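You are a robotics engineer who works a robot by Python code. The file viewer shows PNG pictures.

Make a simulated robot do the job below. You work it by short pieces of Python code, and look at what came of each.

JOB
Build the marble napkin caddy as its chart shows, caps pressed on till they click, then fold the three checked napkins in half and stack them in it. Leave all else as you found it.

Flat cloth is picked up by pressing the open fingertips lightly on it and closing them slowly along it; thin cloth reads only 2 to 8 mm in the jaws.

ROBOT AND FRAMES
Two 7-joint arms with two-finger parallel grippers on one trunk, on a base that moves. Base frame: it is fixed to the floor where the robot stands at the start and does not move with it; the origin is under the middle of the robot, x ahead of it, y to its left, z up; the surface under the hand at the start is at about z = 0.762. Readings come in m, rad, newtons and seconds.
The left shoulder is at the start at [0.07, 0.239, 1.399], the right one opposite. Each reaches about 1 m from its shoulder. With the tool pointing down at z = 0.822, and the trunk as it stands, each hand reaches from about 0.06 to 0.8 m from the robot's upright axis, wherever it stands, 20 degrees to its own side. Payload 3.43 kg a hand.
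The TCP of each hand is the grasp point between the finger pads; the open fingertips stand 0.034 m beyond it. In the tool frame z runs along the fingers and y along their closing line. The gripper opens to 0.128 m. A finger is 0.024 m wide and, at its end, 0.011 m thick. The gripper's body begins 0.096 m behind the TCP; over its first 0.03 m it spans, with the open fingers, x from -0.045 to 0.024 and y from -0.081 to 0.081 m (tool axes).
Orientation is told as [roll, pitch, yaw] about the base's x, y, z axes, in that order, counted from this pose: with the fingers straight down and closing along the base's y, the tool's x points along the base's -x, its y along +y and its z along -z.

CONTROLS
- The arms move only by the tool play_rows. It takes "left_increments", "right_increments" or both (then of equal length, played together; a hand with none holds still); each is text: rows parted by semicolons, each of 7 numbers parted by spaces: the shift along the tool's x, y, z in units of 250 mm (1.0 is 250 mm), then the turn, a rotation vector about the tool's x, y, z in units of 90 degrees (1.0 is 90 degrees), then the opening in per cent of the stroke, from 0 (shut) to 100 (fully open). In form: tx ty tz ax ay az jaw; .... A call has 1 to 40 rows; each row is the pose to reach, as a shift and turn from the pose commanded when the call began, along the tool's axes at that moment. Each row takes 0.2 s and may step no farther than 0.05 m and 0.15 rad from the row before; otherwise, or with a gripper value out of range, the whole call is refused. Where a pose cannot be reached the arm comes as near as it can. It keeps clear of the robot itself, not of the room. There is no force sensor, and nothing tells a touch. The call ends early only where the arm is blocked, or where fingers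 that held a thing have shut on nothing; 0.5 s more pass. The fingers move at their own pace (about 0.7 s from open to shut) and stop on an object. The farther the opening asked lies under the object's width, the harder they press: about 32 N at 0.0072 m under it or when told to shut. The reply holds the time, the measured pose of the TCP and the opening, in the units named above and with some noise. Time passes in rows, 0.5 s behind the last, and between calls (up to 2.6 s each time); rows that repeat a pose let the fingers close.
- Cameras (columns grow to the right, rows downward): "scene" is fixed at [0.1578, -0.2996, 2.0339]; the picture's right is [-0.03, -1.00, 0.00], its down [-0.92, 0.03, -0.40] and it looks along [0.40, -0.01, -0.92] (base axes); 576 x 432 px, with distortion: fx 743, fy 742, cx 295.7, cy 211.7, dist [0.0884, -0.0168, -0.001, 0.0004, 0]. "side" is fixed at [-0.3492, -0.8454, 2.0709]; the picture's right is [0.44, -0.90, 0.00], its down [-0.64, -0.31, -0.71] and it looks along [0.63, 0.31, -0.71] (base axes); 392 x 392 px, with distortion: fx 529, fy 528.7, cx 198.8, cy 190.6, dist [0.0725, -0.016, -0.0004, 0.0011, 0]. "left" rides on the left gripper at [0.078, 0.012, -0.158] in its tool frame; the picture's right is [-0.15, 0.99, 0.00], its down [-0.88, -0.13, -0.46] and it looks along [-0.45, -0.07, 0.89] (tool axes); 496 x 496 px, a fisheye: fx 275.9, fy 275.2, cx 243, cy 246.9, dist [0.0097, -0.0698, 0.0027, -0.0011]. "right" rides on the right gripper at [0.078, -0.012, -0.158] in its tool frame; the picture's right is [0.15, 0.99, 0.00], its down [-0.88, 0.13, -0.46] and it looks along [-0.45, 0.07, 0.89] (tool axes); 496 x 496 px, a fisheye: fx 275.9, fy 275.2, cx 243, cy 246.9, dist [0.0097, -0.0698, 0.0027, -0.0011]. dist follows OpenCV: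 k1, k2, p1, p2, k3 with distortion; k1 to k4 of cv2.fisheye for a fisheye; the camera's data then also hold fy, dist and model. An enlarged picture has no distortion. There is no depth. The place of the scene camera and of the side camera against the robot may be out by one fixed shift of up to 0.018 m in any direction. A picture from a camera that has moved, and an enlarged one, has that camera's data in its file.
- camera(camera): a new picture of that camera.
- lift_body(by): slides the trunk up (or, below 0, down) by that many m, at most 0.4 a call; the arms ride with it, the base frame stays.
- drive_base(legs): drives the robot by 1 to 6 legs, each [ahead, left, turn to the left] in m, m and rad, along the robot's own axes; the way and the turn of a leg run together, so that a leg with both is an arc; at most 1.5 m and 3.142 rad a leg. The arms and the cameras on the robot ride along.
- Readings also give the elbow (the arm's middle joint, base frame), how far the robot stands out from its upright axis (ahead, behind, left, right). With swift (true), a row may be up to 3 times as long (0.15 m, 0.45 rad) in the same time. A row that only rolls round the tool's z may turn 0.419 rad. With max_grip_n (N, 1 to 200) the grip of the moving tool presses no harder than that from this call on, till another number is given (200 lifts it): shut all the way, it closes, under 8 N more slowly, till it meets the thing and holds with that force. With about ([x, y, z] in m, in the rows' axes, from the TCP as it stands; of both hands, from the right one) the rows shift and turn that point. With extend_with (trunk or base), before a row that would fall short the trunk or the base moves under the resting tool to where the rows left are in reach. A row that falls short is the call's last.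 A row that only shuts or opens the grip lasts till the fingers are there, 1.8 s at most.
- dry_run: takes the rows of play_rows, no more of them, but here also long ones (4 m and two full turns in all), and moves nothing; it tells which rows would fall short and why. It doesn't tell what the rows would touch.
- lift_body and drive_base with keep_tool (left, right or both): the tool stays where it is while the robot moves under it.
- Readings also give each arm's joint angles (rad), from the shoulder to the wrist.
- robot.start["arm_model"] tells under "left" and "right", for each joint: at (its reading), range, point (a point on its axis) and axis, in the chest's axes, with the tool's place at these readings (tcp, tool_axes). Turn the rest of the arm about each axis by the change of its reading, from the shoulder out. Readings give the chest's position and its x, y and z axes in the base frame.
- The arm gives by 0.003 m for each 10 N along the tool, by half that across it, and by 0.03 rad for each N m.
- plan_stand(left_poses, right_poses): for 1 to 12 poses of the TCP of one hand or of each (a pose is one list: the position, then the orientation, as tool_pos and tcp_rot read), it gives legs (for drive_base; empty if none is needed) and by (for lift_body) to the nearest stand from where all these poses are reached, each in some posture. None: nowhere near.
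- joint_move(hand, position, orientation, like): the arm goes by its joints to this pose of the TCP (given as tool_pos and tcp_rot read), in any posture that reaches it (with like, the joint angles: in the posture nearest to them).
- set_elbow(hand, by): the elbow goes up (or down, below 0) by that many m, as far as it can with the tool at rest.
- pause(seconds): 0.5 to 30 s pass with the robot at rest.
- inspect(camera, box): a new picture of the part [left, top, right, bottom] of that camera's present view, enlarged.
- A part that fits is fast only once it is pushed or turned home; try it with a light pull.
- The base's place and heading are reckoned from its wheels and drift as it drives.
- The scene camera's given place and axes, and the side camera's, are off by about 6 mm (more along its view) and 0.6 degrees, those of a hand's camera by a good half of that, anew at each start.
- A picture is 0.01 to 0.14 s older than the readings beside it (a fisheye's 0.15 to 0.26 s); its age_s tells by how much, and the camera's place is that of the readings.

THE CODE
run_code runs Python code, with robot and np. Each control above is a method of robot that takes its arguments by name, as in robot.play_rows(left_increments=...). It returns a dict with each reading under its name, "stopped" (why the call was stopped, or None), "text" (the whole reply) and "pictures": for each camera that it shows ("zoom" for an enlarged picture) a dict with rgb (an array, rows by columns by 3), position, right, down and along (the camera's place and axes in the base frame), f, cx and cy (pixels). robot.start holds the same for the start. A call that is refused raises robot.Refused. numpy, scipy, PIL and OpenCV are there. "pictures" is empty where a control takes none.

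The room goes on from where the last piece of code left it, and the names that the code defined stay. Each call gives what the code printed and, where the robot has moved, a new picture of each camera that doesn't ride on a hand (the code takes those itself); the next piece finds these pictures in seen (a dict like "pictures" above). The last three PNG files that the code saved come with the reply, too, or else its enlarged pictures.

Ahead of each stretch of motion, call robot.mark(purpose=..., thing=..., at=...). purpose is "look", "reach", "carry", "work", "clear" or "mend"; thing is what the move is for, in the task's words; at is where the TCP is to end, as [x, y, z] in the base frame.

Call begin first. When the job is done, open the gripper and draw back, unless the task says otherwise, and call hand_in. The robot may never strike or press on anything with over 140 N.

Request:
begin()

```text
The code runs in /workdir/runs/start0.
t: 0.0
left_tool_pos: [0.4283, 0.1053, 0.8797]
left_tcp_rot: [0.0, 0.002, 0.0]
left_gripper_width: 0.128
left_joint angles: [0.354, 0.36, -0.836, 2.007, 0.538, -1.937, 0.986]
left_elbow: [0.233, 0.367, 1.022]
right_tool_pos: [0.4311, -0.2951, 0.9432]
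right_tcp_rot: [0.0, 0.002, 0.0]
right_gripper_width: 0.128
right_joint angles: [0.468, 0.895, -0.833, 2.171, -2.199, 1.712, -2.161]
right_elbow: [0.219, -0.558, 1.152]
trunk travel left (down, up): [-0.879, 0.061]
robot x, y, heading: [-0.0026, 0.003, 0.0]
stands out: [0.48, 0.3, 0.45, 0.64]
chest position: [0.0039, -0.0012, 1.3982]
chest axes: [[1.0, 0.0, -0.0028], [0.0, 1.0, 0.0009], [0.0028, -0.0009, 1.0]]
at 0 s; pictures: scene, side
```

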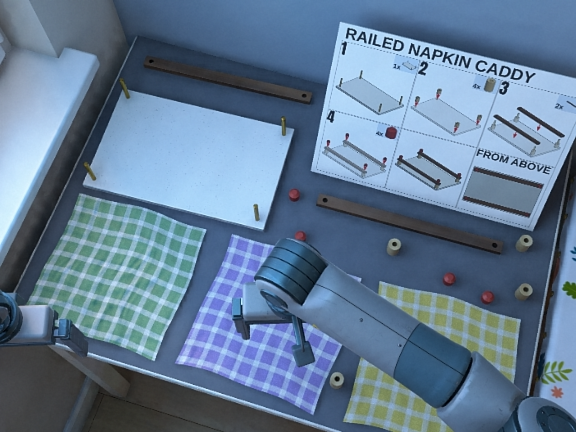

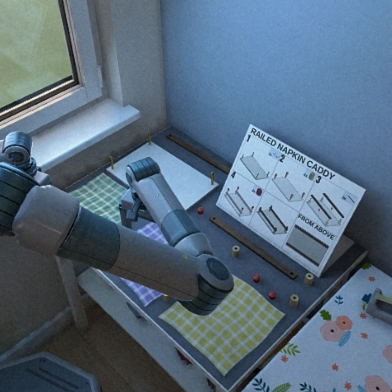

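```python
from PIL import Image
import json
def save(p,name): Image.fromarray(p['rgb']).save(name)
print(robot.start.keys())
r=robot.inspect(camera='scene',box=[300,10,576,240]); save(r['pictures']['zoom'],'a.png')
print({k:v for k,v in r['pictures']['zoom'].items() if k!='rgb'}, r['pictures']['zoom']['rgb'].shape)
r=robot.inspect(camera='scene',box=[60,30,330,240]); save(r['pictures']['zoom'],'b.png')
print(r['text'])
print(robot.start['arm_model'])
```

```text
dict_keys(['stopped', 'text', 't', 'left_tool_pos', 'left_tcp_rot', 'left_gripper_width', 'left_joint angles', 'left_elbow', 'right_tool_pos', 'right_tcp_rot', 'right_gripper_width', 'right_joint angles', 'right_elbow', 'trunk travel left (down, up)', 'robot x, y, heading', 'stands out', 'chest position', 'chest axes', 'pictures', 'arm_model'])
{'position': array([ 0.1578, -0.2996,  2.0339]), 'right': array([-0.0344, -0.9994,  0.    ]), 'down': array([-0.918 ,  0.0316, -0.3952]), 'along': array([ 0.395 , -0.0136, -0.9186]), 'f': 1412.5, 'cx': 20.7, 'cy': 381.2, 'age_s': 0.048} (435, 576, 3)
2.08 times; it has an f, cx and cy of its own
{'left': {'at': [0.3543, 0.35936, -0.83566, 2.0073, 0.53774, -1.93732, 0.98646], 'range': [[-1.15192, 2.96706], [-0.40143, 2.56563], [-2.56563, 2.56563], [0.03491, 2.51327], [-2.86234, 2.86234], [-2.00713, 2.00713], [-3.00197, 3.00197]], 'point': [[0.0661, 0.1645, 0.0004], [0.0661, 0.2407, 0.0003], [0.1081, 0.2858, -0.1124], [0.2297, 0.3683, -0.3758], [0.3047, 0.2854, -0.3629], [0.4223, 0.1074, -0.2799], [0.4225, 0.1073, -0.3349]], 'axis': [[0.0, -1.0, 0.0009], [0.9369, 0.0003, 0.3495], [-0.3272, -0.3509, 0.8774], [-0.6125, -0.6283, -0.4797], [-0.5138, 0.7776, -0.3624], [-0.8338, -0.5521, -0.0027], [-0.0047, 0.0022, 1.0]], 'slides': [False, False, False, False, False, False, False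], 'tcp': [0.4234, 0.1069, -0.5159], 'tool_axes': [[-1.0, -0.0005, -0.0047], [-0.0004, 1.0, -0.0022], [0.0047, -0.0022, -1.0]]}, 'right': {'at': [0.46827, 0.89466, -0.8327, 2.17084, -2.19859, 1.71164, -2.16107], 'range': [[-1.15192, 2.96706], [-0.40143, 2.56563], [-2.56563, 2.56563], [0.03491, 2.51327], [-2.86234, 2.86234], [-2.00713, 2.00713], [-3.00197, 3.00197]], 'point': [[0.0661, -0.1621, 0.0007], [0.0661, -0.2382, 0.0008], [0.1026, -0.3385, -0.0708], [0.2159, -0.5575, -0.2447], [0.2987, -0.4814, -0.2482], [0.4247, -0.2931, -0.2158], [0.425, -0.2932, -0.2708]], 'axis': [[0.0, -1.0, 0.0009], [-0.8911, -0.0004, -0.4538], [0.284, -0.7805, -0.5569], [0.421, -0.4204, 0.8038], [0.5507, 0.8226, 0.1418], [-0.8306, 0.5568, -0.0045], [0.0046, -0.0013, -1.0]], 'slides': [False, False, False, False, False, False, False], 'tcp': [0.4258, -0.2934, -0.4518], 'tool_axes': [[-1.0, 0.0004, -0.0046], [0.0004, 1.0, -0.0013], [0.0046, -0.0013, -1.0]]}}
at 0 s; pictures: a.png, b.png
```

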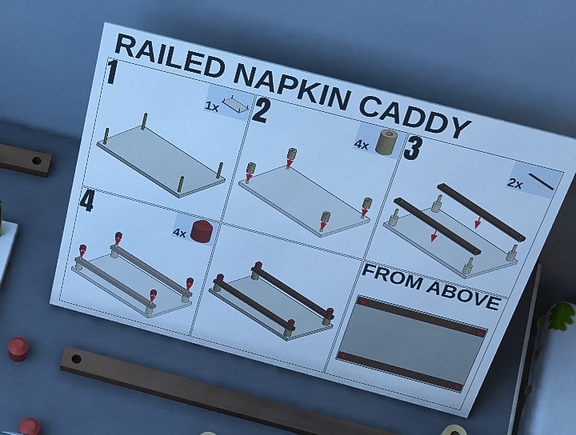

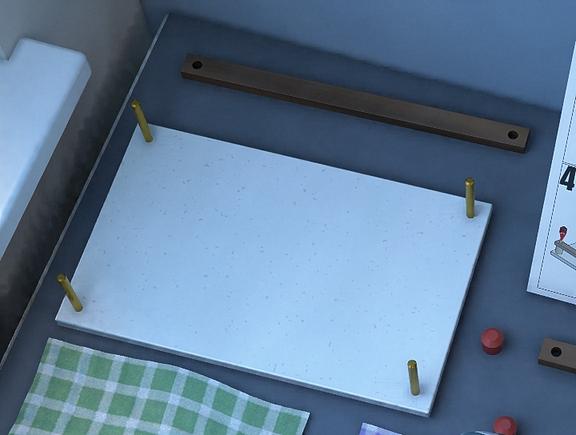

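```python
r=robot.inspect(camera='scene',box=[400,55,520,145]); save(r['pictures']['zoom'],'a.png')
r=robot.inspect(camera='scene',box=[310,110,470,205]); save(r['pictures']['zoom'],'b.png')
r=robot.inspect(camera='scene',box=[450,80,576,230]); save(r['pictures']['zoom'],'c.png')
```

```text
at 0 s; pictures: a.png, b.png, c.png
```

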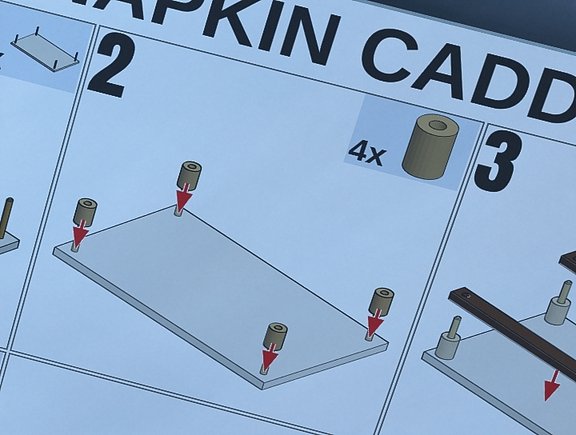

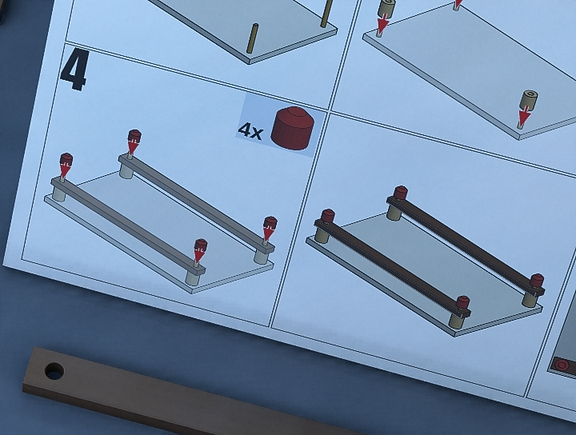

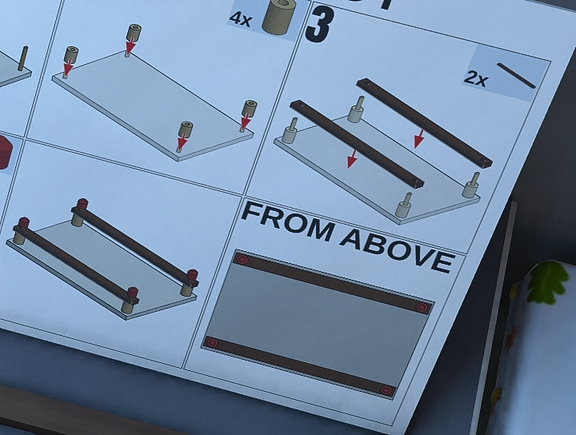

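```python
r=robot.inspect(camera='scene',box=[370,210,550,330]); save(r['pictures']['zoom'],'a.png')
rl=robot.camera(camera='left'); save(rl['pictures']['left'],'b.png')
rr=robot.camera(camera='right'); save(rr['pictures']['right'],'c.png')
print({k:v for k,v in rl['pictures']['left'].items() if k!='rgb'})
print({k:v for k,v in rr['pictures']['right'].items() if k!='rgb'})
print(rr['text'])
```

```text
{'position': array([0.3503, 0.1174, 1.0385]), 'right': array([0.1464, 0.9892, 0.0016]), 'down': array([ 0.8808, -0.131 ,  0.4549]), 'along': array([ 0.4502, -0.0651, -0.8905]), 'f': 275.9, 'cx': 243.0, 'cy': 246.9, 'fy': 275.2, 'dist': array([ 0.0097, -0.0698,  0.0027, -0.0011]), 'model': 'fisheye', 'age_s': 0.222}
{'position': array([ 0.3526, -0.3069,  1.1018]), 'right': array([-0.1456,  0.9894,  0.0027]), 'down': array([0.8811, 0.1285, 0.4552]), 'along': array([ 0.4499,  0.0687, -0.8904]), 'f': 275.9, 'cx': 243.0, 'cy': 246.9, 'fy': 275.2, 'dist': array([ 0.0097, -0.0698,  0.0027, -0.0011]), 'model': 'fisheye', 'age_s': 0.217}
taken
at 0 s; pictures: a.png, b.png, c.png
```

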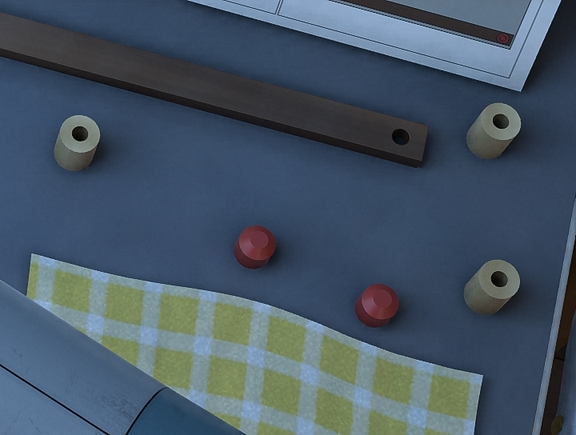

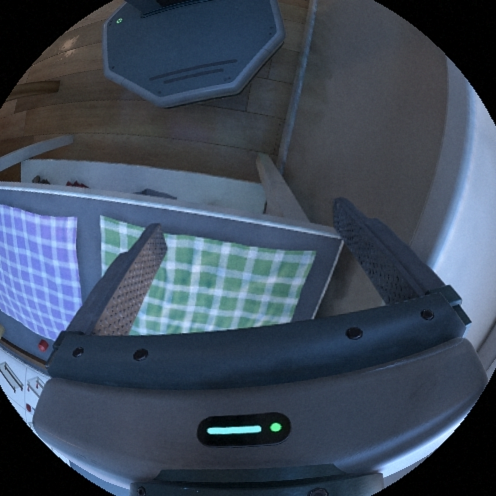

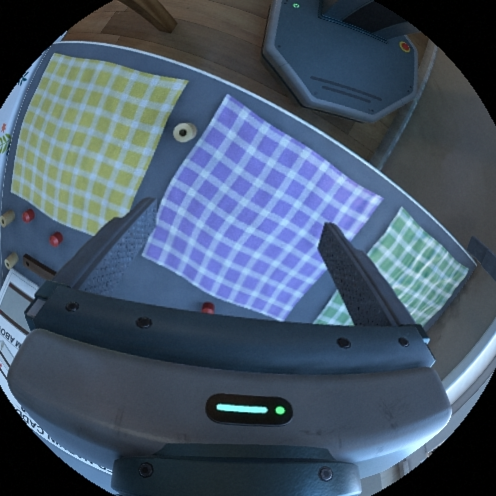

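```python
import cv2
from scipy.spatial.transform import Rotation as Rot
from scipy.optimize import least_squares
np.set_printoptions(precision=4,suppress=True,linewidth=160)
DIST={'scene':[0.0884,-0.0168,-0.001,0.0004,0],'side':[0.0725,-0.016,-0.0004,0.0011,0]}
print({k:v for k,v in robot.start['pictures']['scene'].items() if k!='rgb'})
def camR(p): return np.array([p['right'],p['down'],p['along']],float)
def Kof(p): return np.array([[p['f'],0,p['cx']],[0,p.get('fy',p['f']),p['cy']],[0,0,1.]])
def ray(p,uv):
    uv=np.array(uv,float).reshape(-1,1,2)
    if 'dist' in p and p.get('model')=='fisheye':
        n=cv2.fisheye.undistortPoints(uv,Kof(p),np.array(p['dist'],float)).reshape(-1,2)
    elif 'dist' in p:
        n=cv2.undistortPoints(uv,Kof(p),np.array(p['dist'],float)).reshape(-1,2)
    else:
        n=(uv.reshape(-1,2)-[p['cx'],p['cy']])/p['f']
    d=np.c_[n,np.ones(len(n))]@camR(p)
    return d/np.linalg.norm(d,axis=1)[:,None]
def onz(p,uv,z):
    d=ray(p,uv); o=np.array(p['position'])
    return (o+d*((z-o[2])/d[:,2])[:,None]).squeeze()
def proj(p,P):
    P=np.array(P,float).reshape(-1,3); c=(P-np.array(p['position']))@camR(p).T
    if 'dist' in p and p.get('model')=='fisheye':
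        uv,_=cv2.fisheye.projectPoints(c.reshape(-1,1,3),np.zeros(3),np.zeros(3),Kof(p),np.array(p['dist'],float))
    elif 'dist' in p:
        uv,_=cv2.projectPoints(c.reshape(-1,1,3),np.zeros(3),np.zeros(3),Kof(p),np.array(p['dist'],float))
    else:
        uv=c[:,:2]/c[:,2:]*p['f']+[p['cx'],p['cy']]
    return np.array(uv).reshape(-1,2).squeeze()
def tri(obs):
    A=np.zeros((3,3));b=np.zeros(3)
    for p,uv in obs:
        d=ray(p,uv)[0];M=np.eye(3)-np.outer(d,d);A+=M;b+=M@np.array(p['position'])
    X=np.linalg.solve(A,b)
    res=[np.linalg.norm(np.cross(X-np.array(p['position']),ray(p,uv)[0])) for p,uv in obs]
    return X,np.array(res)
def zoom(cam,box,name=None):
    p=robot.inspect(camera=cam,box=[int(x) for x in box])['pictures']['zoom']
    if name: save(p,name)
    return p
S0=robot.start['pictures']['scene'];D0=robot.start['pictures']['side']
L0=rl['pictures']['left'];R0=rr['pictures']['right']
pts={'postFL':(128,97),'postFR':(283,135),'postNL':(94,180),'postNR':(257,220),'r1a':(152,63),'r1b':(303,96),'r2a':(324,202),'r2b':(495,246),
'cap1':(294,195),'cap2':(300,237),'cap3':(449,279),'cap4':(488,297),'sp1':(394,244),'sp2':(525,241),'sp3':(525,290),'sp4':(336,379)}
for k,v in pts.items(): print(k,onz(S0,v,0.772))
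for k,v in {'g':[(80,194),(207,229),(155,361),(27,303)],'p':[(231,235),(360,277),(313,414),(175,362)],'y':[(380,282),(521,319),(343,422)],'plate':[(122,91),(294,129),(265,229),(82,185)],'table':[(136,37),(20,335),(330,432),(545,330)]}.items(): print(k,onz(S0,v,0.762))
za=zoom('scene',[70,70,166,142],'a.png'); zb=zoom('scene',[225,165,321,247],'b.png'); zc=zoom('side',[90,110,230,230],'c.png')
```

```text
{'position': array([ 0.1578, -0.2996,  2.0339]), 'right': array([-0.0344, -0.9994,  0.    ]), 'down': array([-0.918 ,  0.0316, -0.3952]), 'along': array([ 0.395 , -0.0136, -0.9186]), 'f': 743.0, 'cx': 295.7, 'cy': 211.7, 'fy': 742.0, 'dist': array([ 0.0884, -0.0168, -0.001 ,  0.0004,  0.    ]), 'model': 'radial', 'age_s': 0.048}
postFL [0.9574 0.0029 0.772 ]
postFR [ 0.8627 -0.2993  0.772 ]
postNL [0.7779 0.0568 0.772 ]
postNR [ 0.6862 -0.2466  0.772 ]
r1a [ 1.0355 -0.041   0.772 ]
r1b [ 0.949  -0.3413  0.772 ]
r2a [ 0.7183 -0.3715  0.772 ]
r2b [ 0.6207 -0.6747  0.772 ]
cap1 [ 0.7345 -0.3163  0.772 ]
cap2 [ 0.6499 -0.3244  0.772 ]
cap3 [ 0.5611 -0.5853  0.772 ]
cap4 [ 0.5261 -0.649   0.772 ]
sp1 [ 0.6305 -0.4941  0.772 ]
sp2 [ 0.6285 -0.7294  0.772 ]
sp3 [ 0.5369 -0.7149  0.772 ]
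sp4 [ 0.392  -0.3753  0.772 ]
g [[ 0.7545  0.0834  0.762 ]
 [ 0.6756 -0.1539  0.762 ]
 [ 0.4355 -0.069   0.762 ]
 [ 0.5466  0.1576  0.762 ]]
p [[ 0.6622 -0.198   0.762 ]
 [ 0.5732 -0.4293  0.762 ]
 [ 0.338  -0.3345  0.762 ]
 [ 0.4324 -0.103   0.762 ]]
y [[ 0.5626 -0.4643  0.762 ]
 [ 0.4878 -0.7029  0.762 ]
 [ 0.3237 -0.3834  0.762 ]]
plate [[ 0.9779  0.0178  0.762 ]
 [ 0.8809 -0.3212  0.762 ]
 [ 0.6719 -0.2606  0.762 ]
 [ 0.7731  0.0811  0.762 ]]
table [[ 1.1066 -0.0041  0.762 ]
 [ 0.49    0.163   0.762 ]
 [ 0.3086 -0.3611  0.762 ]
 [ 0.4674 -0.7405  0.762 ]]
at 0 s; pictures: a.png, b.png, c.png
```

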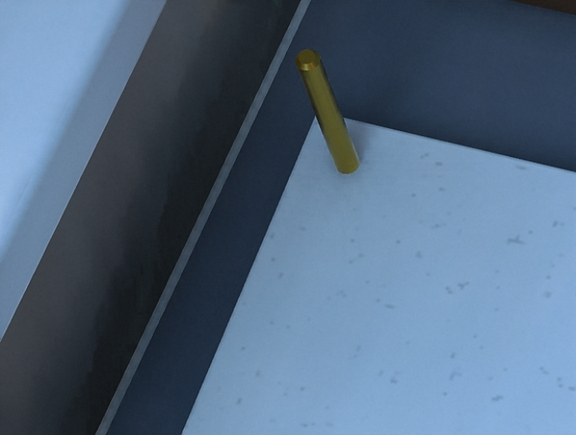

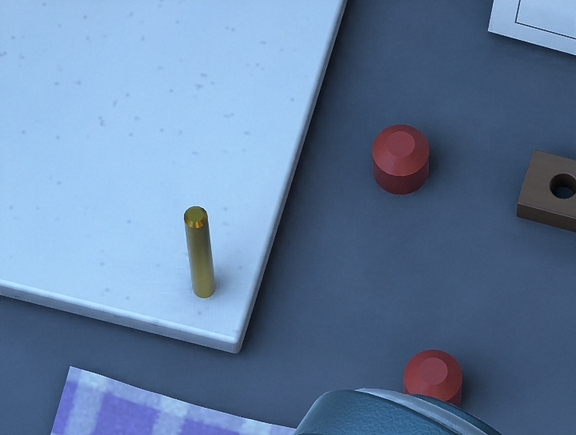

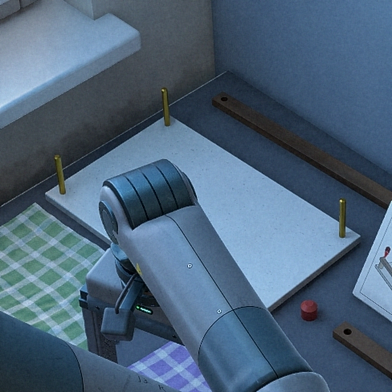

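```python
z1=zoom('side',[0,196,196,392],'a.png')
z2=zoom('left',[0,0,360,260],'b.png')
z3=zoom('side',[0,0,220,220],'c.png')
print({k:v for k,v in z2.items() if k!='rgb'})
```

```text
{'position': array([0.3503, 0.1174, 1.0385]), 'right': array([0.1464, 0.9892, 0.0016]), 'down': array([ 0.8808, -0.131 ,  0.4549]), 'along': array([ 0.4502, -0.0651, -0.8905]), 'f': 168.4, 'cx': 361.0, 'cy': 361.0, 'age_s': 0.222}
at 0 s; pictures: a.png, b.png, c.png
```

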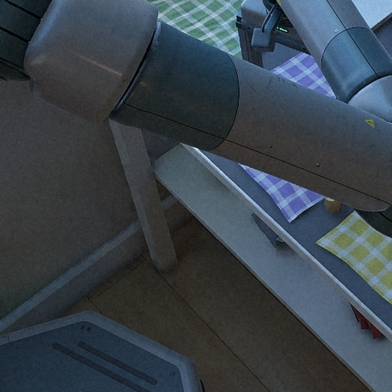

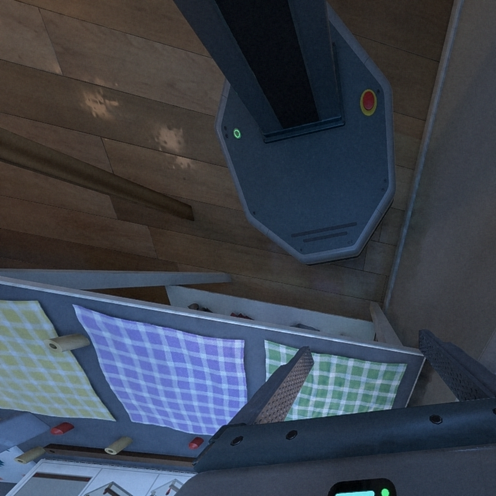

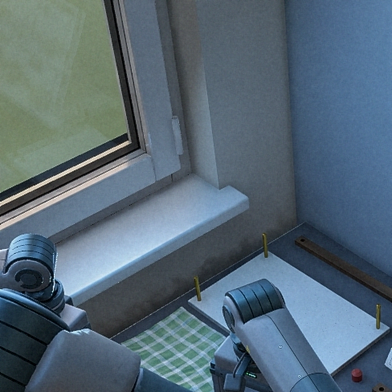

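```python
z4=zoom('right',[200,0,496,300],'a.png')
Image.fromarray(L0['rgb']).resize((992,992),Image.LANCZOS).save('b.png')
Image.fromarray(R0['rgb']).resize((992,992),Image.LANCZOS).save('c.png')
```

```text
at 0 s; pictures: a.png, b.png, c.png
```

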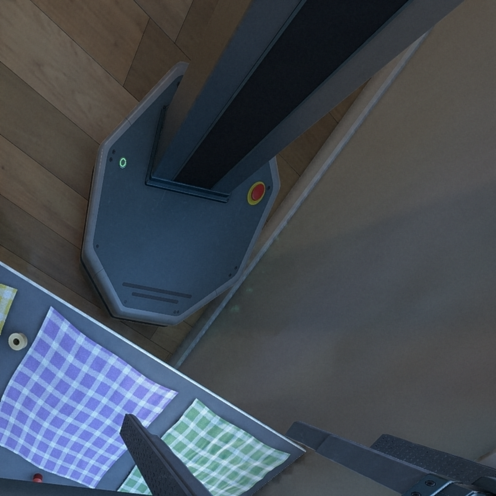

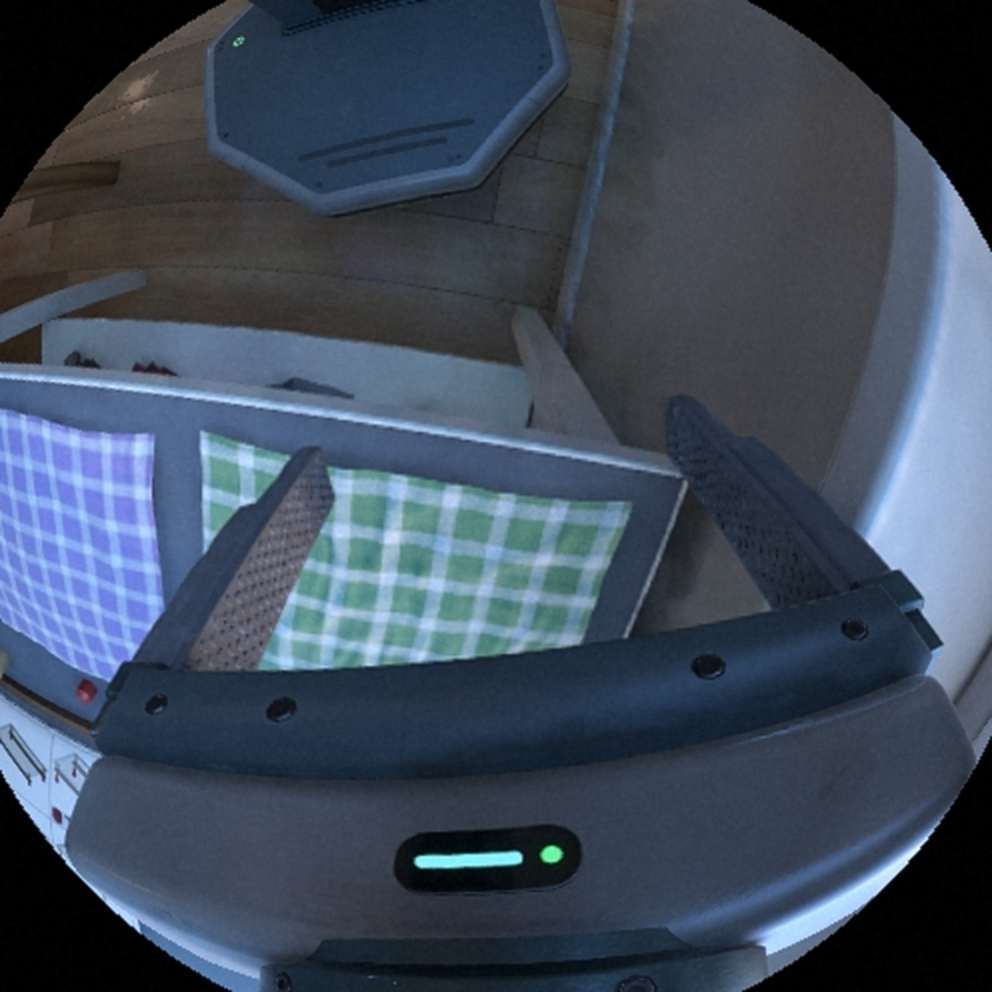

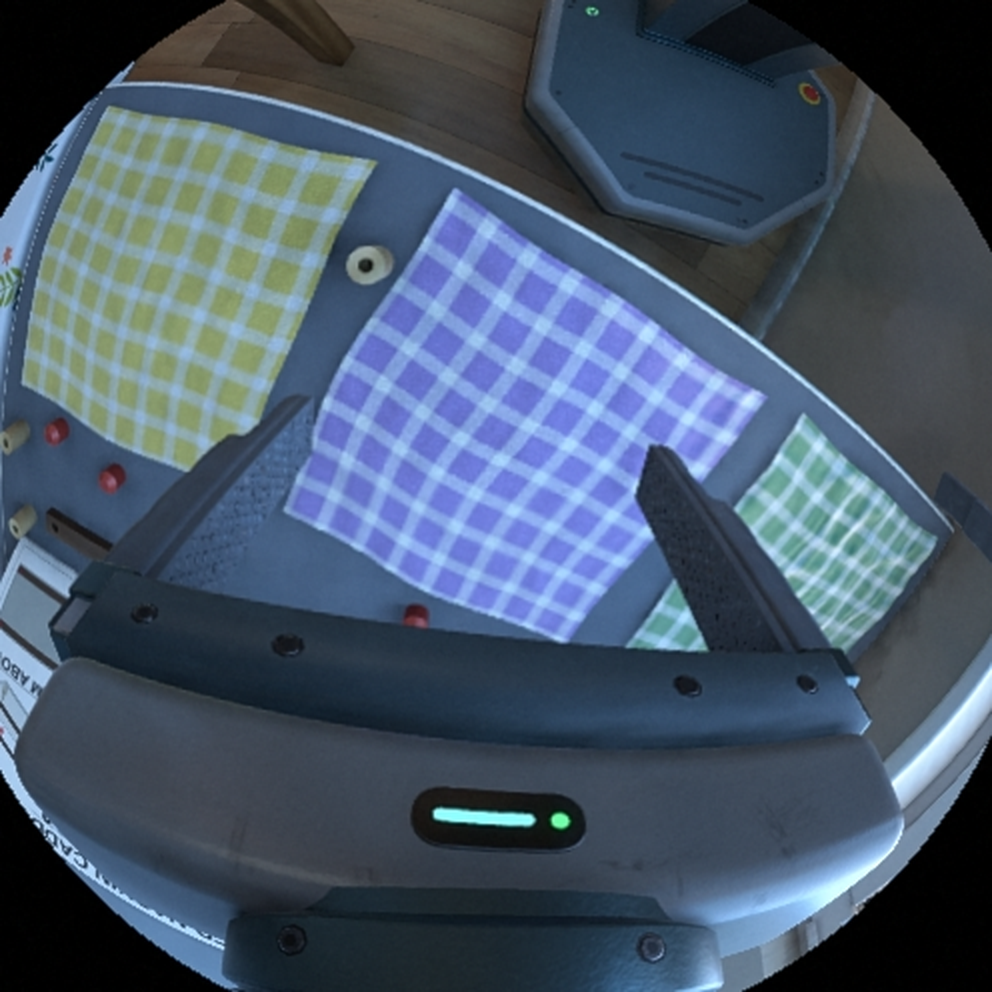

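```python
h=lambda u,v:((u+.5)/2-.5,(v+.5)/2-.5)
print('base FR',tri([(L0,h(325,210)),(R0,h(612,211))]))
print('base FL',tri([(L0,h(478,184)),(R0,h(748,243))]))
print('base R',tri([(L0,h(212,150)),(R0,h(527,100))]))
print('led',tri([(L0,h(238,41)),(R0,h(592,11))]))
print('estop',tri([(z2,(368,101)),(z4,(256,192))]))
print('col R',tri([(z2,(266,141)),(z4,(147,183))]))
print('col L',tri([(z2,(345,123)),(z4,(228,201))]))
print('base L',onz(L0,[h(568,75),h(545,5)],0.2), onz(z2,[(394,90),(330,5),(218,120),(396,193)],0.2))
print('purple NL',tri([(L0,h(154,433)),(R0,h(767,397)),(S0,(175,362))]))
print('purple NL',tri([(L0,h(154,433)),(R0,h(767,397))]))
print('green NR',tri([(L0,h(201,431)),(R0,h(803,413))]))
print('green NL',tri([(L0,h(631,502)),(R0,h(938,539))]))
print('table NL',tri([(L0,h(688,478)),(R0,h(955,530))]))
print('table edge R',onz(R0,[h(110,85),h(400,140),h(700,302),h(900,470)],0.762))
print('wall floor',onz(L0,[h(622,10),h(590,200),h(556,335)],0.0), onz(L0,[h(634,10),h(600,200),h(568,345)],0.08))
print('leg',onz(L0,[h(522,310),h(143,276)],0.0), onz(R0,[h(345,58)],0))
print('shelf',tri([(L0,h(529,368)),(z1,(153,162))]))
print('sill',tri([(S0,(97,51)),(z3,(248,196))]))
for z in (0.2,0.3,0.4): print(z,onz(L0,[h(45,322),h(300,333),h(529,368)],z))
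for z in (0.85,0.9,0.95): print(z,onz(S0,[(97,51),(0,225)],z),onz(z3,[(248,196),(75,293)],z))
print('corner',onz(z3,[(297,224)],0.762))
```

```text
base FR (array([ 0.2699, -0.1131,  0.2006]), array([0.0059, 0.0059]))
base FL (array([0.271 , 0.118 , 0.2342]), array([0.0029, 0.0029]))
base R (array([ 0.1096, -0.2763,  0.2221]), array([0.006, 0.006]))
led (array([-0.0854, -0.2025,  0.26  ]), array([0.0033, 0.0033]))
estop (array([-0.0894,  0.2045,  0.2549]), array([0.0043, 0.0043]))
col R (array([-0.0578, -0.1202,  0.257 ]), array([0.0034, 0.0034]))
col L (array([-0.0573,  0.1304,  0.2581]), array([0.0034, 0.0034]))
base L [[ 0.1014  0.2774  0.2   ]
 [-0.0483  0.2684  0.2   ]] [[-0.1348  0.2929  0.2   ]
 [-0.3009  0.1309  0.2   ]
 [-0.1576 -0.2726  0.2   ]
 [ 0.1019  0.2866  0.2   ]]
purple NL (array([ 0.4237, -0.0999,  0.7619]), array([0.0051, 0.0045, 0.0091]))
purple NL (array([ 0.4193, -0.0974,  0.7619]), array([0.0007, 0.0007]))
green NR (array([ 0.4246, -0.062 ,  0.762 ]), array([0.0004, 0.0004]))
green NL (array([0.5088, 0.1798, 0.7607]), array([0.0006, 0.0006]))
table NL (array([0.4989, 0.2163, 0.756 ]), array([0.0009, 0.0009]))
table edge R [[ 0.2091 -0.6257  0.762 ]
 [ 0.298  -0.3658  0.762 ]
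 [ 0.3678 -0.1658  0.762 ]
 [ 0.4497  0.0681  0.762 ]]
wall floor [[-0.134   0.4569  0.    ]
 [ 0.3054  0.3166  0.    ]
 [ 0.5583  0.2216  0.    ]] [[-0.0996  0.4547  0.08  ]
 [ 0.3101  0.3185  0.08  ]
 [ 0.563   0.2328  0.08  ]]
leg [[ 0.5019  0.1637  0.    ]
 [ 0.2519 -0.6035  0.    ]] [-0.019  -0.6438  0.    ]
shelf (array([0.5427, 0.1414, 0.3402]), array([0.0145, 0.0145]))
sill (array([0.9536, 0.0274, 0.9243]), array([0.0038, 0.0038]))
0.2 [[ 0.2624 -0.7575  0.2   ]
 [ 0.4476 -0.193   0.2   ]
 [ 0.5653  0.1538  0.2   ]]
0.3 [[ 0.2729 -0.6531  0.3   ]
 [ 0.436  -0.156   0.3   ]
 [ 0.5397  0.1494  0.3   ]]
0.4 [[ 0.2834 -0.5488  0.4   ]
 [ 0.4244 -0.1189  0.4   ]
 [ 0.514   0.1451  0.4   ]]
0.85 [[1.0107 0.0471 0.85  ]
 [0.6593 0.186  0.85  ]] [[1.0336 0.0854 0.85  ]
 [0.6223 0.2244 0.85  ]]
0.9 [[0.9747 0.0325 0.9   ]
 [0.6382 0.1655 0.9   ]] [[0.977  0.0473 0.9   ]
 [0.5825 0.1806 0.9   ]]
0.95 [[0.9387 0.0178 0.95  ]
 [0.617  0.145  0.95  ]] [[0.9203 0.0092 0.95  ]
 [0.5427 0.1368 0.95  ]]
corner [1.092  0.0023 0.762 ]
at 0 s; pictures: none, as the robot has not moved
```

```python
zs1=zoom('scene',[70,0,190,90],'a.png')
zs2=zoom('side',[110,80,200,170],'b.png')
zs3=zoom('scene',[250,50,370,140],'c.png')
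```

```text
at 0 s; pictures: a.png, b.png, c.png
```

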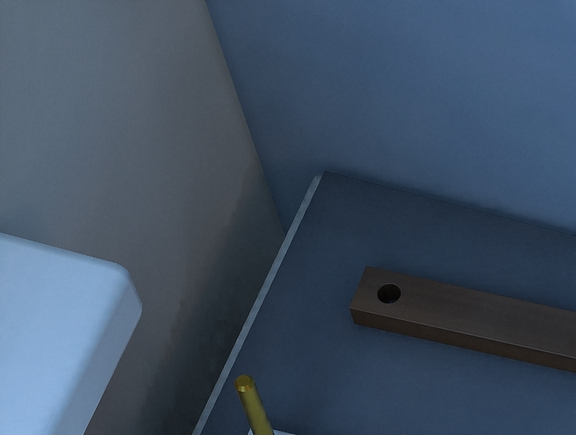

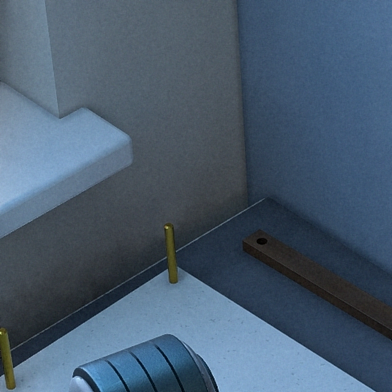

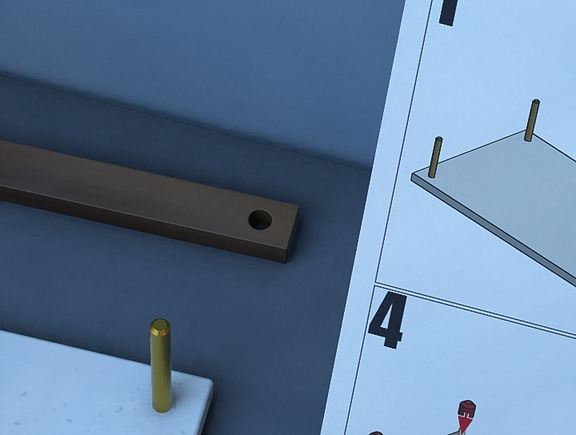

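```python
zd1=zoom('side',[185,195,315,325],'a.png')
zd2=zoom('side',[200,110,380,290],'b.png')
zs4=zoom('scene',[120,288,400,432],'c.png')
```

```text
at 0 s; pictures: a.png, b.png, c.png
```

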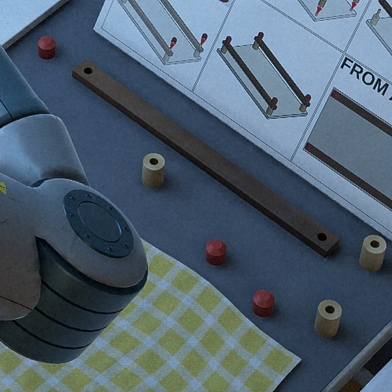

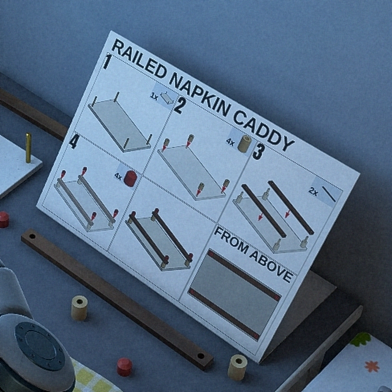

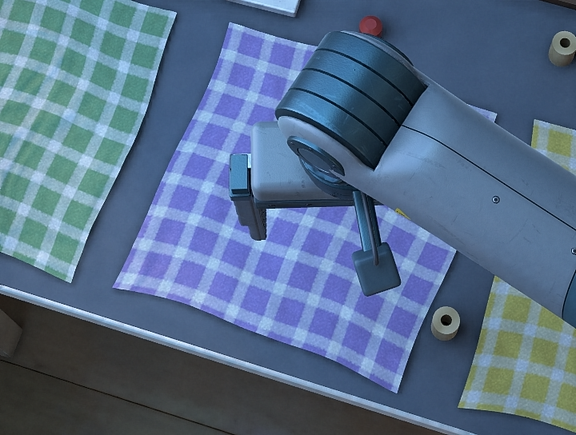

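```python
zr1=zoom('right',[0,150,130,280],'a.png')
zr2=zoom('right',[150,60,260,170],'b.png')
zd3=zoom('side',[120,235,290,392],'c.png')
```

```text
at 0 s; pictures: a.png, b.png, c.png
```

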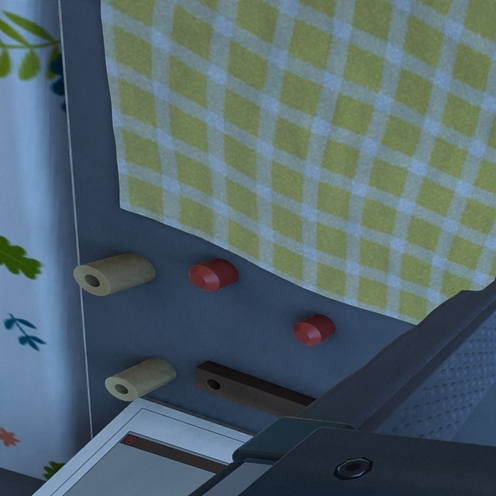

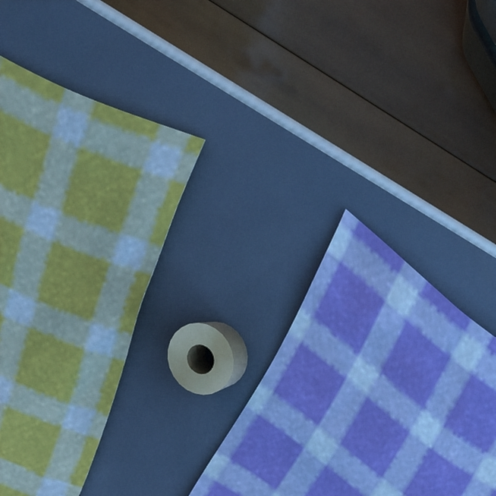

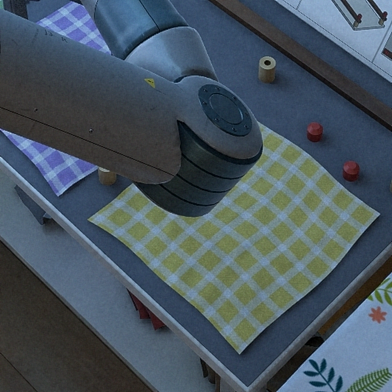

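```python
zs5=zoom('scene',[370,210,550,330]); zs6=zoom('scene',[300,10,576,240]); zs7=zoom('scene',[60,30,330,240])
OB={
'purNL':[('L',L0,h(154,433)),('R',R0,h(767,397)),('S',zs4,(112.5,287.5))],
'grNR':[('L',L0,h(201,431)),('R',R0,h(803,413)),('S',zs4,(71,283))],
'grNL':[('L',L0,h(631,502)),('R',R0,h(938,539))],
'purNR':[('R',zr2,(345.5,209)),('S',zs4,(397.5,393)),('D',zd3,(57,196)),('L',z2,(73,305))],
'yeNL':[('R',zr2,(205,140)),('S',zs4,(458,407)),('D',zd3,(88,220)),('L',z2,(37,301))],
'yeNR':[('R',R0,h(108,107)),('D',zd3,(240,354))],
'yeFR':[('R',zr1,(121,207)),('S',zs5,(483,375)),('D',zd1,(301,360))],
'purFR':[('R',R0,h(284,511)),('S',zs4,(497,113))],
'sp4':[('R',zr2,(200.5,359)),('S',zs4,(446,320))],
'sp3':[('R',zr1,(92,281)),('S',zs5,(499,279)),('D',zd1,(330,310))],
'sp2':[('R',zr1,(121,389)),('S',zs5,(500,121)),('D',zd1,(375,244))],
'sp1':[('S',zs5,(80,134)),('D',zd1,(154,161))],
'cap3':[('R',zr1,(306,333)),('S',zs5,(258,240)),('D',zd1,(217,245))],
'cap4':[('R',zr1,(201,277)),('S',zs5,(380,298)),('D',zd1,(265,297))],
'cap1':[('S',zb,(401,144)),('D',zd1,(46,41))],
'r2b':[('R',zr1,(214,384)),('S',zs5,(400.5,137)),('D',zd1,(322,237))],
'r2a':[('S',zb,(563,186)),('D',zd1,(88,70.5))],
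'r1a':[('S',zs1,(389,293.5)),('D',zs2,(261.5,241))],
'FLt':[('S',za,(307,58)),('D',zs2,(168.5,226))],
'FLb':[('S',za,(347.5,165)),('D',zs2,(173,280))],
'NLt':[('S',zs7,(61,278)),('D',zc,(57,156))],
'FRt':[('S',zs3,(160,326)),('D',zc,(342,201))],
'tabFL':[('S',zs1,(325,171)),('D',zs2,(268,197))],
'chTL':[('S',zs6,(105,22)),('D',zd2,(111,30))],
'chBL':[('S',zs6,(50,303)),('D',zd2,(37,205))],
'chBR':[('S',zs6,(468,417)),('D',zd2,(258,363))],
'sill':[('S',zs1,(126,270)),('D',zs2,(130,138))],
'plFR':[('S',zs3,(212,379)),('D',zc,(360,235))],
}
flat=['purNL','grNR','grNL','purNR','yeNL','yeNR','yeFR','purFR','tabFL']
def corr(p,x):
    q=dict(p);Rm=Rot.from_rotvec(x[3:6]).as_matrix()
    q['position']=np.array(p['position'])+x[:3]
    for k in('right','down','along'):q[k]=Rm@np.array(p[k])
    return q
names=list(OB);cams=['S','D','L','R']
X0=np.array([tri([(p,uv) for c,p,uv in OB[k]])[0] for k in names])
def res(x):
    C={c:x[6*i:6*i+6] for i,c in enumerate(cams)};sh=x[24:27];X=x[27:].reshape(-1,3);r=[]
    for k,P in zip(names,X):
        for c,p,uv in OB[k]:
            r+=list((proj(corr(p,C[c]),P)-uv)/1.0)
        if k in flat:r.append((P[2]-0.763)/0.0015)
    for c in 'SD': r+=list((C[c][:3]-sh)/0.006)+list(C[c][3:]/0.01)
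    for c in 'LR': r+=list(C[c][:3]/0.002)+list(C[c][3:]/0.004)
    r+=list(sh/0.01)
    return np.array(r)
s=least_squares(res,np.r_[np.zeros(27),X0.ravel()],loss='soft_l1')
CC={c:s.x[6*i:6*i+6] for i,c in enumerate(cams)};print(CC,s.x[24:27],np.sqrt(np.mean(s.fun**2)))
PW=dict(zip(names,s.x[27:].reshape(-1,3)))
TA=np.radians(-19.0);N=np.array([np.cos(TA),np.sin(TA),0]);Lf=np.array([-np.sin(TA),np.cos(TA),0]);TR=np.array([N,Lf,[0,0,1]])
for k in names:print(k,PW[k],TR@PW[k],[round(float(np.linalg.norm(proj(corr(p,CC[c]),PW[k])-uv)),1) for c,p,uv in OB[k]])
cS=lambda p:corr(p,CC['S']);cD=lambda p:corr(p,CC['D'])
# wall corner (vertical line)
def wallcorner(x):
    r=[]
    for p,uvs in((cS(zs1),[(205,0),(283,235)]),(cD(zs2),[(236,0),(248,200)])):
        for uv in uvs:
            d=ray(p,uv)[0][:2];d/=np.linalg.norm(d);v=x-p['position'][:2];r.append(d[0]*v[1]-d[1]*v[0])
    return r
w=least_squares(wallcorner,[1.1,0]);print('corner',w.x,TR@np.r_[w.x,0],w.fun)
print('backedge',onz(cS(zs3),[(0,71),(370,167)],0.762)@TR.T)
```

```text
{'S': array([-0.0053,  0.0091,  0.0024, -0.0015,  0.0048, -0.    ]), 'D': array([-0.0066,  0.0074, -0.0019,  0.0042,  0.0019, -0.0017]), 'L': array([ 0.0003, -0.0004, -0.0009,  0.0042, -0.0012, -0.0006]), 'R': array([-0.0001,  0.0002,  0.0009,  0.0015,  0.0007,  0.0023])} [-0.0051  0.0071  0.0002] 0.42595723042622907
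purNL [ 0.419  -0.0955  0.7624] [0.4273 0.0462 0.7624] [0.4, 0.4, 0.1]
grNR [ 0.4241 -0.0607  0.7625] [0.4208 0.0807 0.7625] [0.4, 0.1, 0.3]
grNL [0.5073 0.1797 0.763 ] [0.4212 0.3351 0.763 ] [0.0, 0.1]
purNR [ 0.3257 -0.3279  0.7635] [ 0.4147 -0.204   0.7635] [0.2, 0.2, 1.4, 0.6]
yeNL [ 0.3132 -0.3763  0.7632] [ 0.4187 -0.2538  0.7632] [0.3, 0.2, 0.8, 0.7]
yeNR [ 0.2373 -0.6141  0.7629] [ 0.4243 -0.5033  0.7629] [0.1, 0.0]
yeFR [ 0.4758 -0.6953  0.7634] [ 0.6762 -0.5025  0.7634] [0.1, 0.5, 0.8]
purFR [ 0.5594 -0.4249  0.7629] [ 0.6673 -0.2196  0.7629] [0.1, 0.1]
sp4 [ 0.3774 -0.3688  0.7936] [ 0.4769 -0.2258  0.7936] [0.1, 0.2]
sp3 [ 0.5216 -0.7037  0.7903] [ 0.7223 -0.4956  0.7903] [0.7, 0.4, 0.3]
sp2 [ 0.6118 -0.7182  0.7909] [ 0.8123 -0.4799  0.7909] [0.3, 0.4, 0.6]
sp1 [ 0.6117 -0.4851  0.7917] [ 0.7363 -0.2595  0.7917] [0.3, 0.6]
cap3 [ 0.5515 -0.5792  0.7779] [ 0.71   -0.368   0.7779] [2.2, 0.3, 1.4]
cap4 [ 0.5159 -0.6417  0.7788] [ 0.6967 -0.4388  0.7788] [2.6, 1.1, 0.6]
cap1 [ 0.7248 -0.3098  0.7806] [ 0.7861 -0.057   0.7806] [0.3, 1.0]
r2b [ 0.6112 -0.6672  0.7721] [ 0.7951 -0.4319  0.7721] [0.6, 0.4, 0.1]
r2a [ 0.7102 -0.3662  0.7732] [ 0.7907 -0.1151  0.7732] [0.1, 0.2]
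r1a [ 1.0249 -0.0336  0.775 ] [0.98   0.3019 0.775 ] [0.0, 0.0]
FLt [0.9434 0.009  0.8361] [0.889  0.3157 0.8361] [0.1, 0.4]
FLb [0.9395 0.0077 0.7794] [0.8858 0.3131 0.7794] [0.2, 0.4]
NLt [0.7652 0.0618 0.8394] [0.7034 0.3076 0.8394] [0.3, 0.4]
FRt [ 0.8527 -0.2937  0.834 ] [ 0.9018 -0.0001  0.834 ] [0.3, 1.1]
tabFL [ 1.0962 -0.0014  0.7629] [1.037  0.3556 0.7629] [0.0, 0.1]
chTL [ 0.9182 -0.3921  1.0266] [ 0.9958 -0.0718  1.0266] [0.1, 0.2]
chBL [ 0.7743 -0.3436  0.7692] [ 0.844  -0.0728  0.7692] [0.5, 0.8]
chBR [ 0.6383 -0.7414  0.7678] [ 0.8449 -0.4932  0.7678] [0.4, 0.6]
sill [0.9325 0.0318 0.928 ] [0.8713 0.3337 0.928 ] [0.0, 0.1]
plFR [ 0.861  -0.3141  0.7766] [ 0.9164 -0.0166  0.7766] [0.0, 0.1]
corner [1.1159 0.0316] [1.0449 0.3932 0.    ] [ 0.0005 -0.0005 -0.0001  0.0001]
backedge [[ 1.0399  0.115   0.762 ]
 [ 1.0401 -0.0477  0.762 ]]
at 0 s; pictures: 026_zoom.png, 027_zoom.png, 028_zoom.png
```

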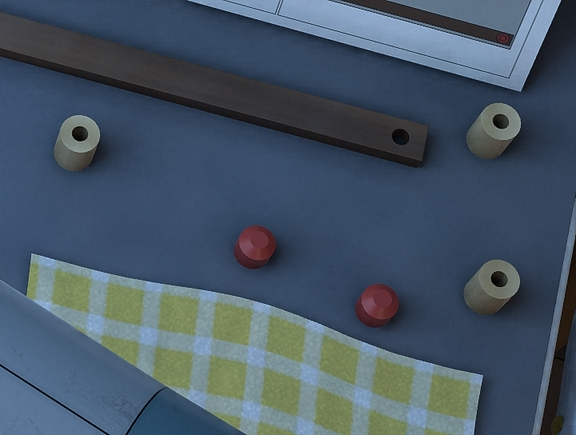

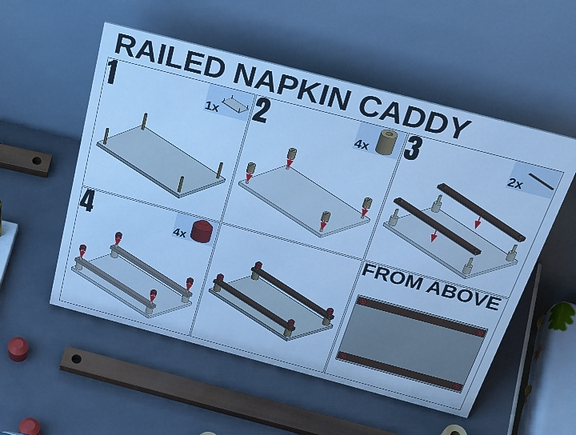

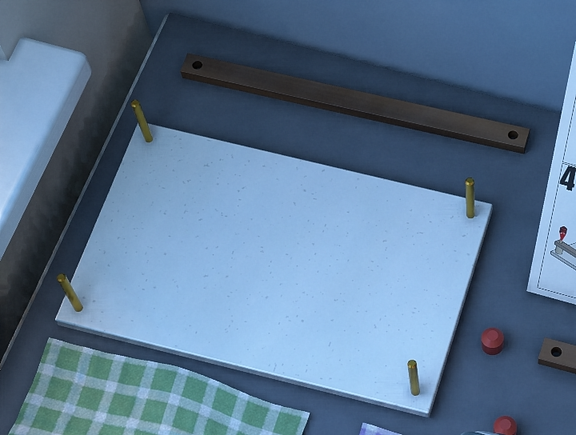

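```python
R00=np.diag([-1.,1,-1])
def rotm(rpy): return Rot.from_euler('xyz',rpy).as_matrix()@R00
def rpy_of(Rm): return Rot.from_matrix(Rm@R00.T).as_euler('xyz')
st=robot.start
def mark_img(p,pts,name,lines=(),scale=1,col=(255,0,0)):
    im=np.ascontiguousarray(p['rgb']).copy()
    if scale!=1: im=cv2.resize(im,None,fx=scale,fy=scale,interpolation=cv2.INTER_CUBIC)
    f=lambda P:((np.array(proj(p,P)).reshape(-1,2)+.5)*scale-.5)
    for ln in lines:
        uv=f(ln); cv2.polylines(im,[np.round(uv*16).astype(np.int32)],False,(0,255,0),1,cv2.LINE_AA,4)
    if len(pts):
        for uv in f(pts): cv2.circle(im,tuple(np.round(uv*16).astype(int).tolist()),24,col,-1,cv2.LINE_AA,4)
    if name: Image.fromarray(im).save(name)
    return im
def gl(hand,s):
    Rm=rotm(s[hand+'_tcp_rot']);P=np.array(s[hand+'_tool_pos']);L=[]
    for z in(-0.096,-0.126,-0.166):
        L.append(P+np.array([[-.045,-.081,z],[.024,-.081,z],[.024,.081,z],[-.045,.081,z],[-.045,-.081,z]])@Rm.T)
    pts=P+np.array([[0,0,0],[0,.064,.034],[0,-.064,.034],[0.078,0.012 if hand=='left' else -0.012,-.158],[0,0,-.236]])@Rm.T
    return pts,L
g1=cS(zoom('scene',[215,230,375,380]));pts,L=gl('right',st);mark_img(g1,pts,'a.png',L,1.5)
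g2=cS(zoom('scene',[0,270,120,380]));pts,L=gl('left',st);mark_img(g2,pts,'b.png',L,1.5)
g3=cD(zoom('side',[105,150,195,240]));pts,L=gl('right',st);mark_img(g3,pts,'c.png',L,2)
```

```text
at 0 s; pictures: a.png, b.png, c.png
```

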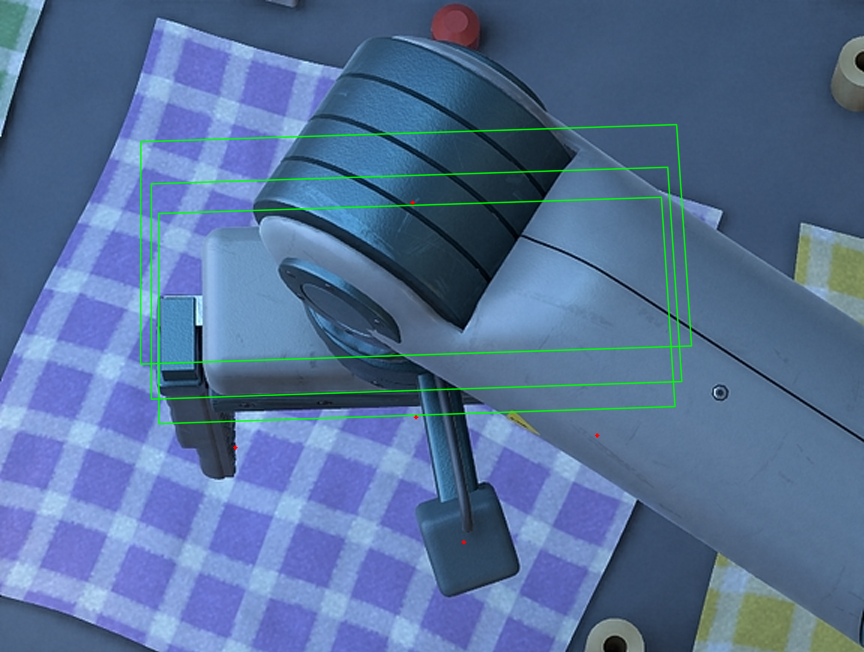

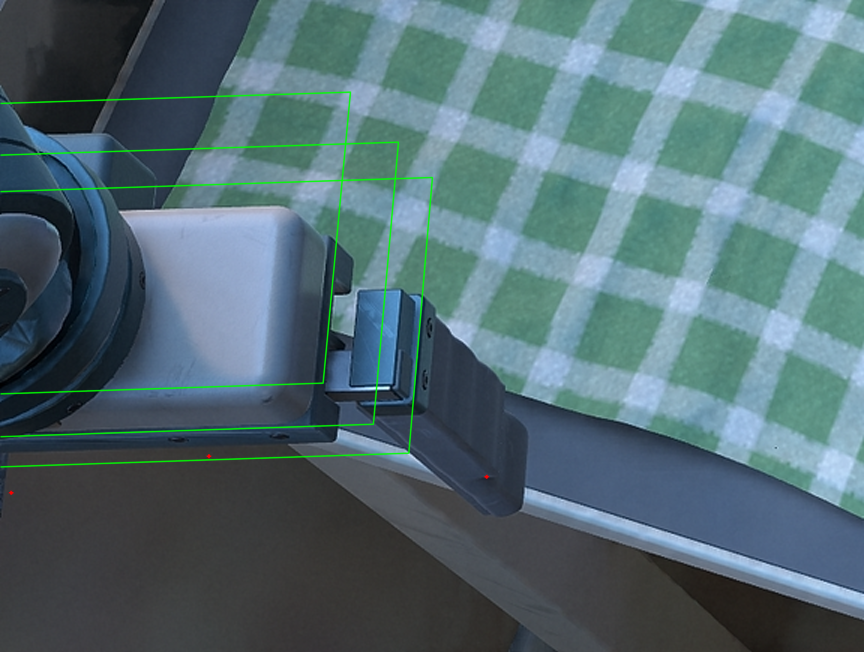

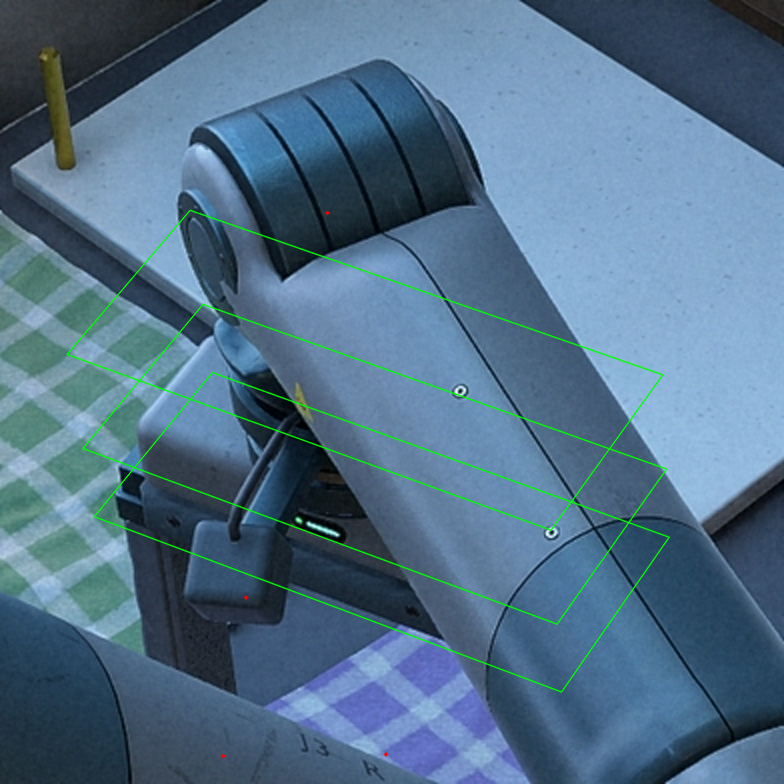

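```python
g1=cD(zoom('side',[60,240,200,392],'a.png'))
g2=corr(zoom('left',[0,120,300,240],'b.png'),CC['L'])
g3=cD(zoom('side',[0,0,160,200],'c.png'))
```

```text
at 0 s; pictures: a.png, b.png, c.png
```

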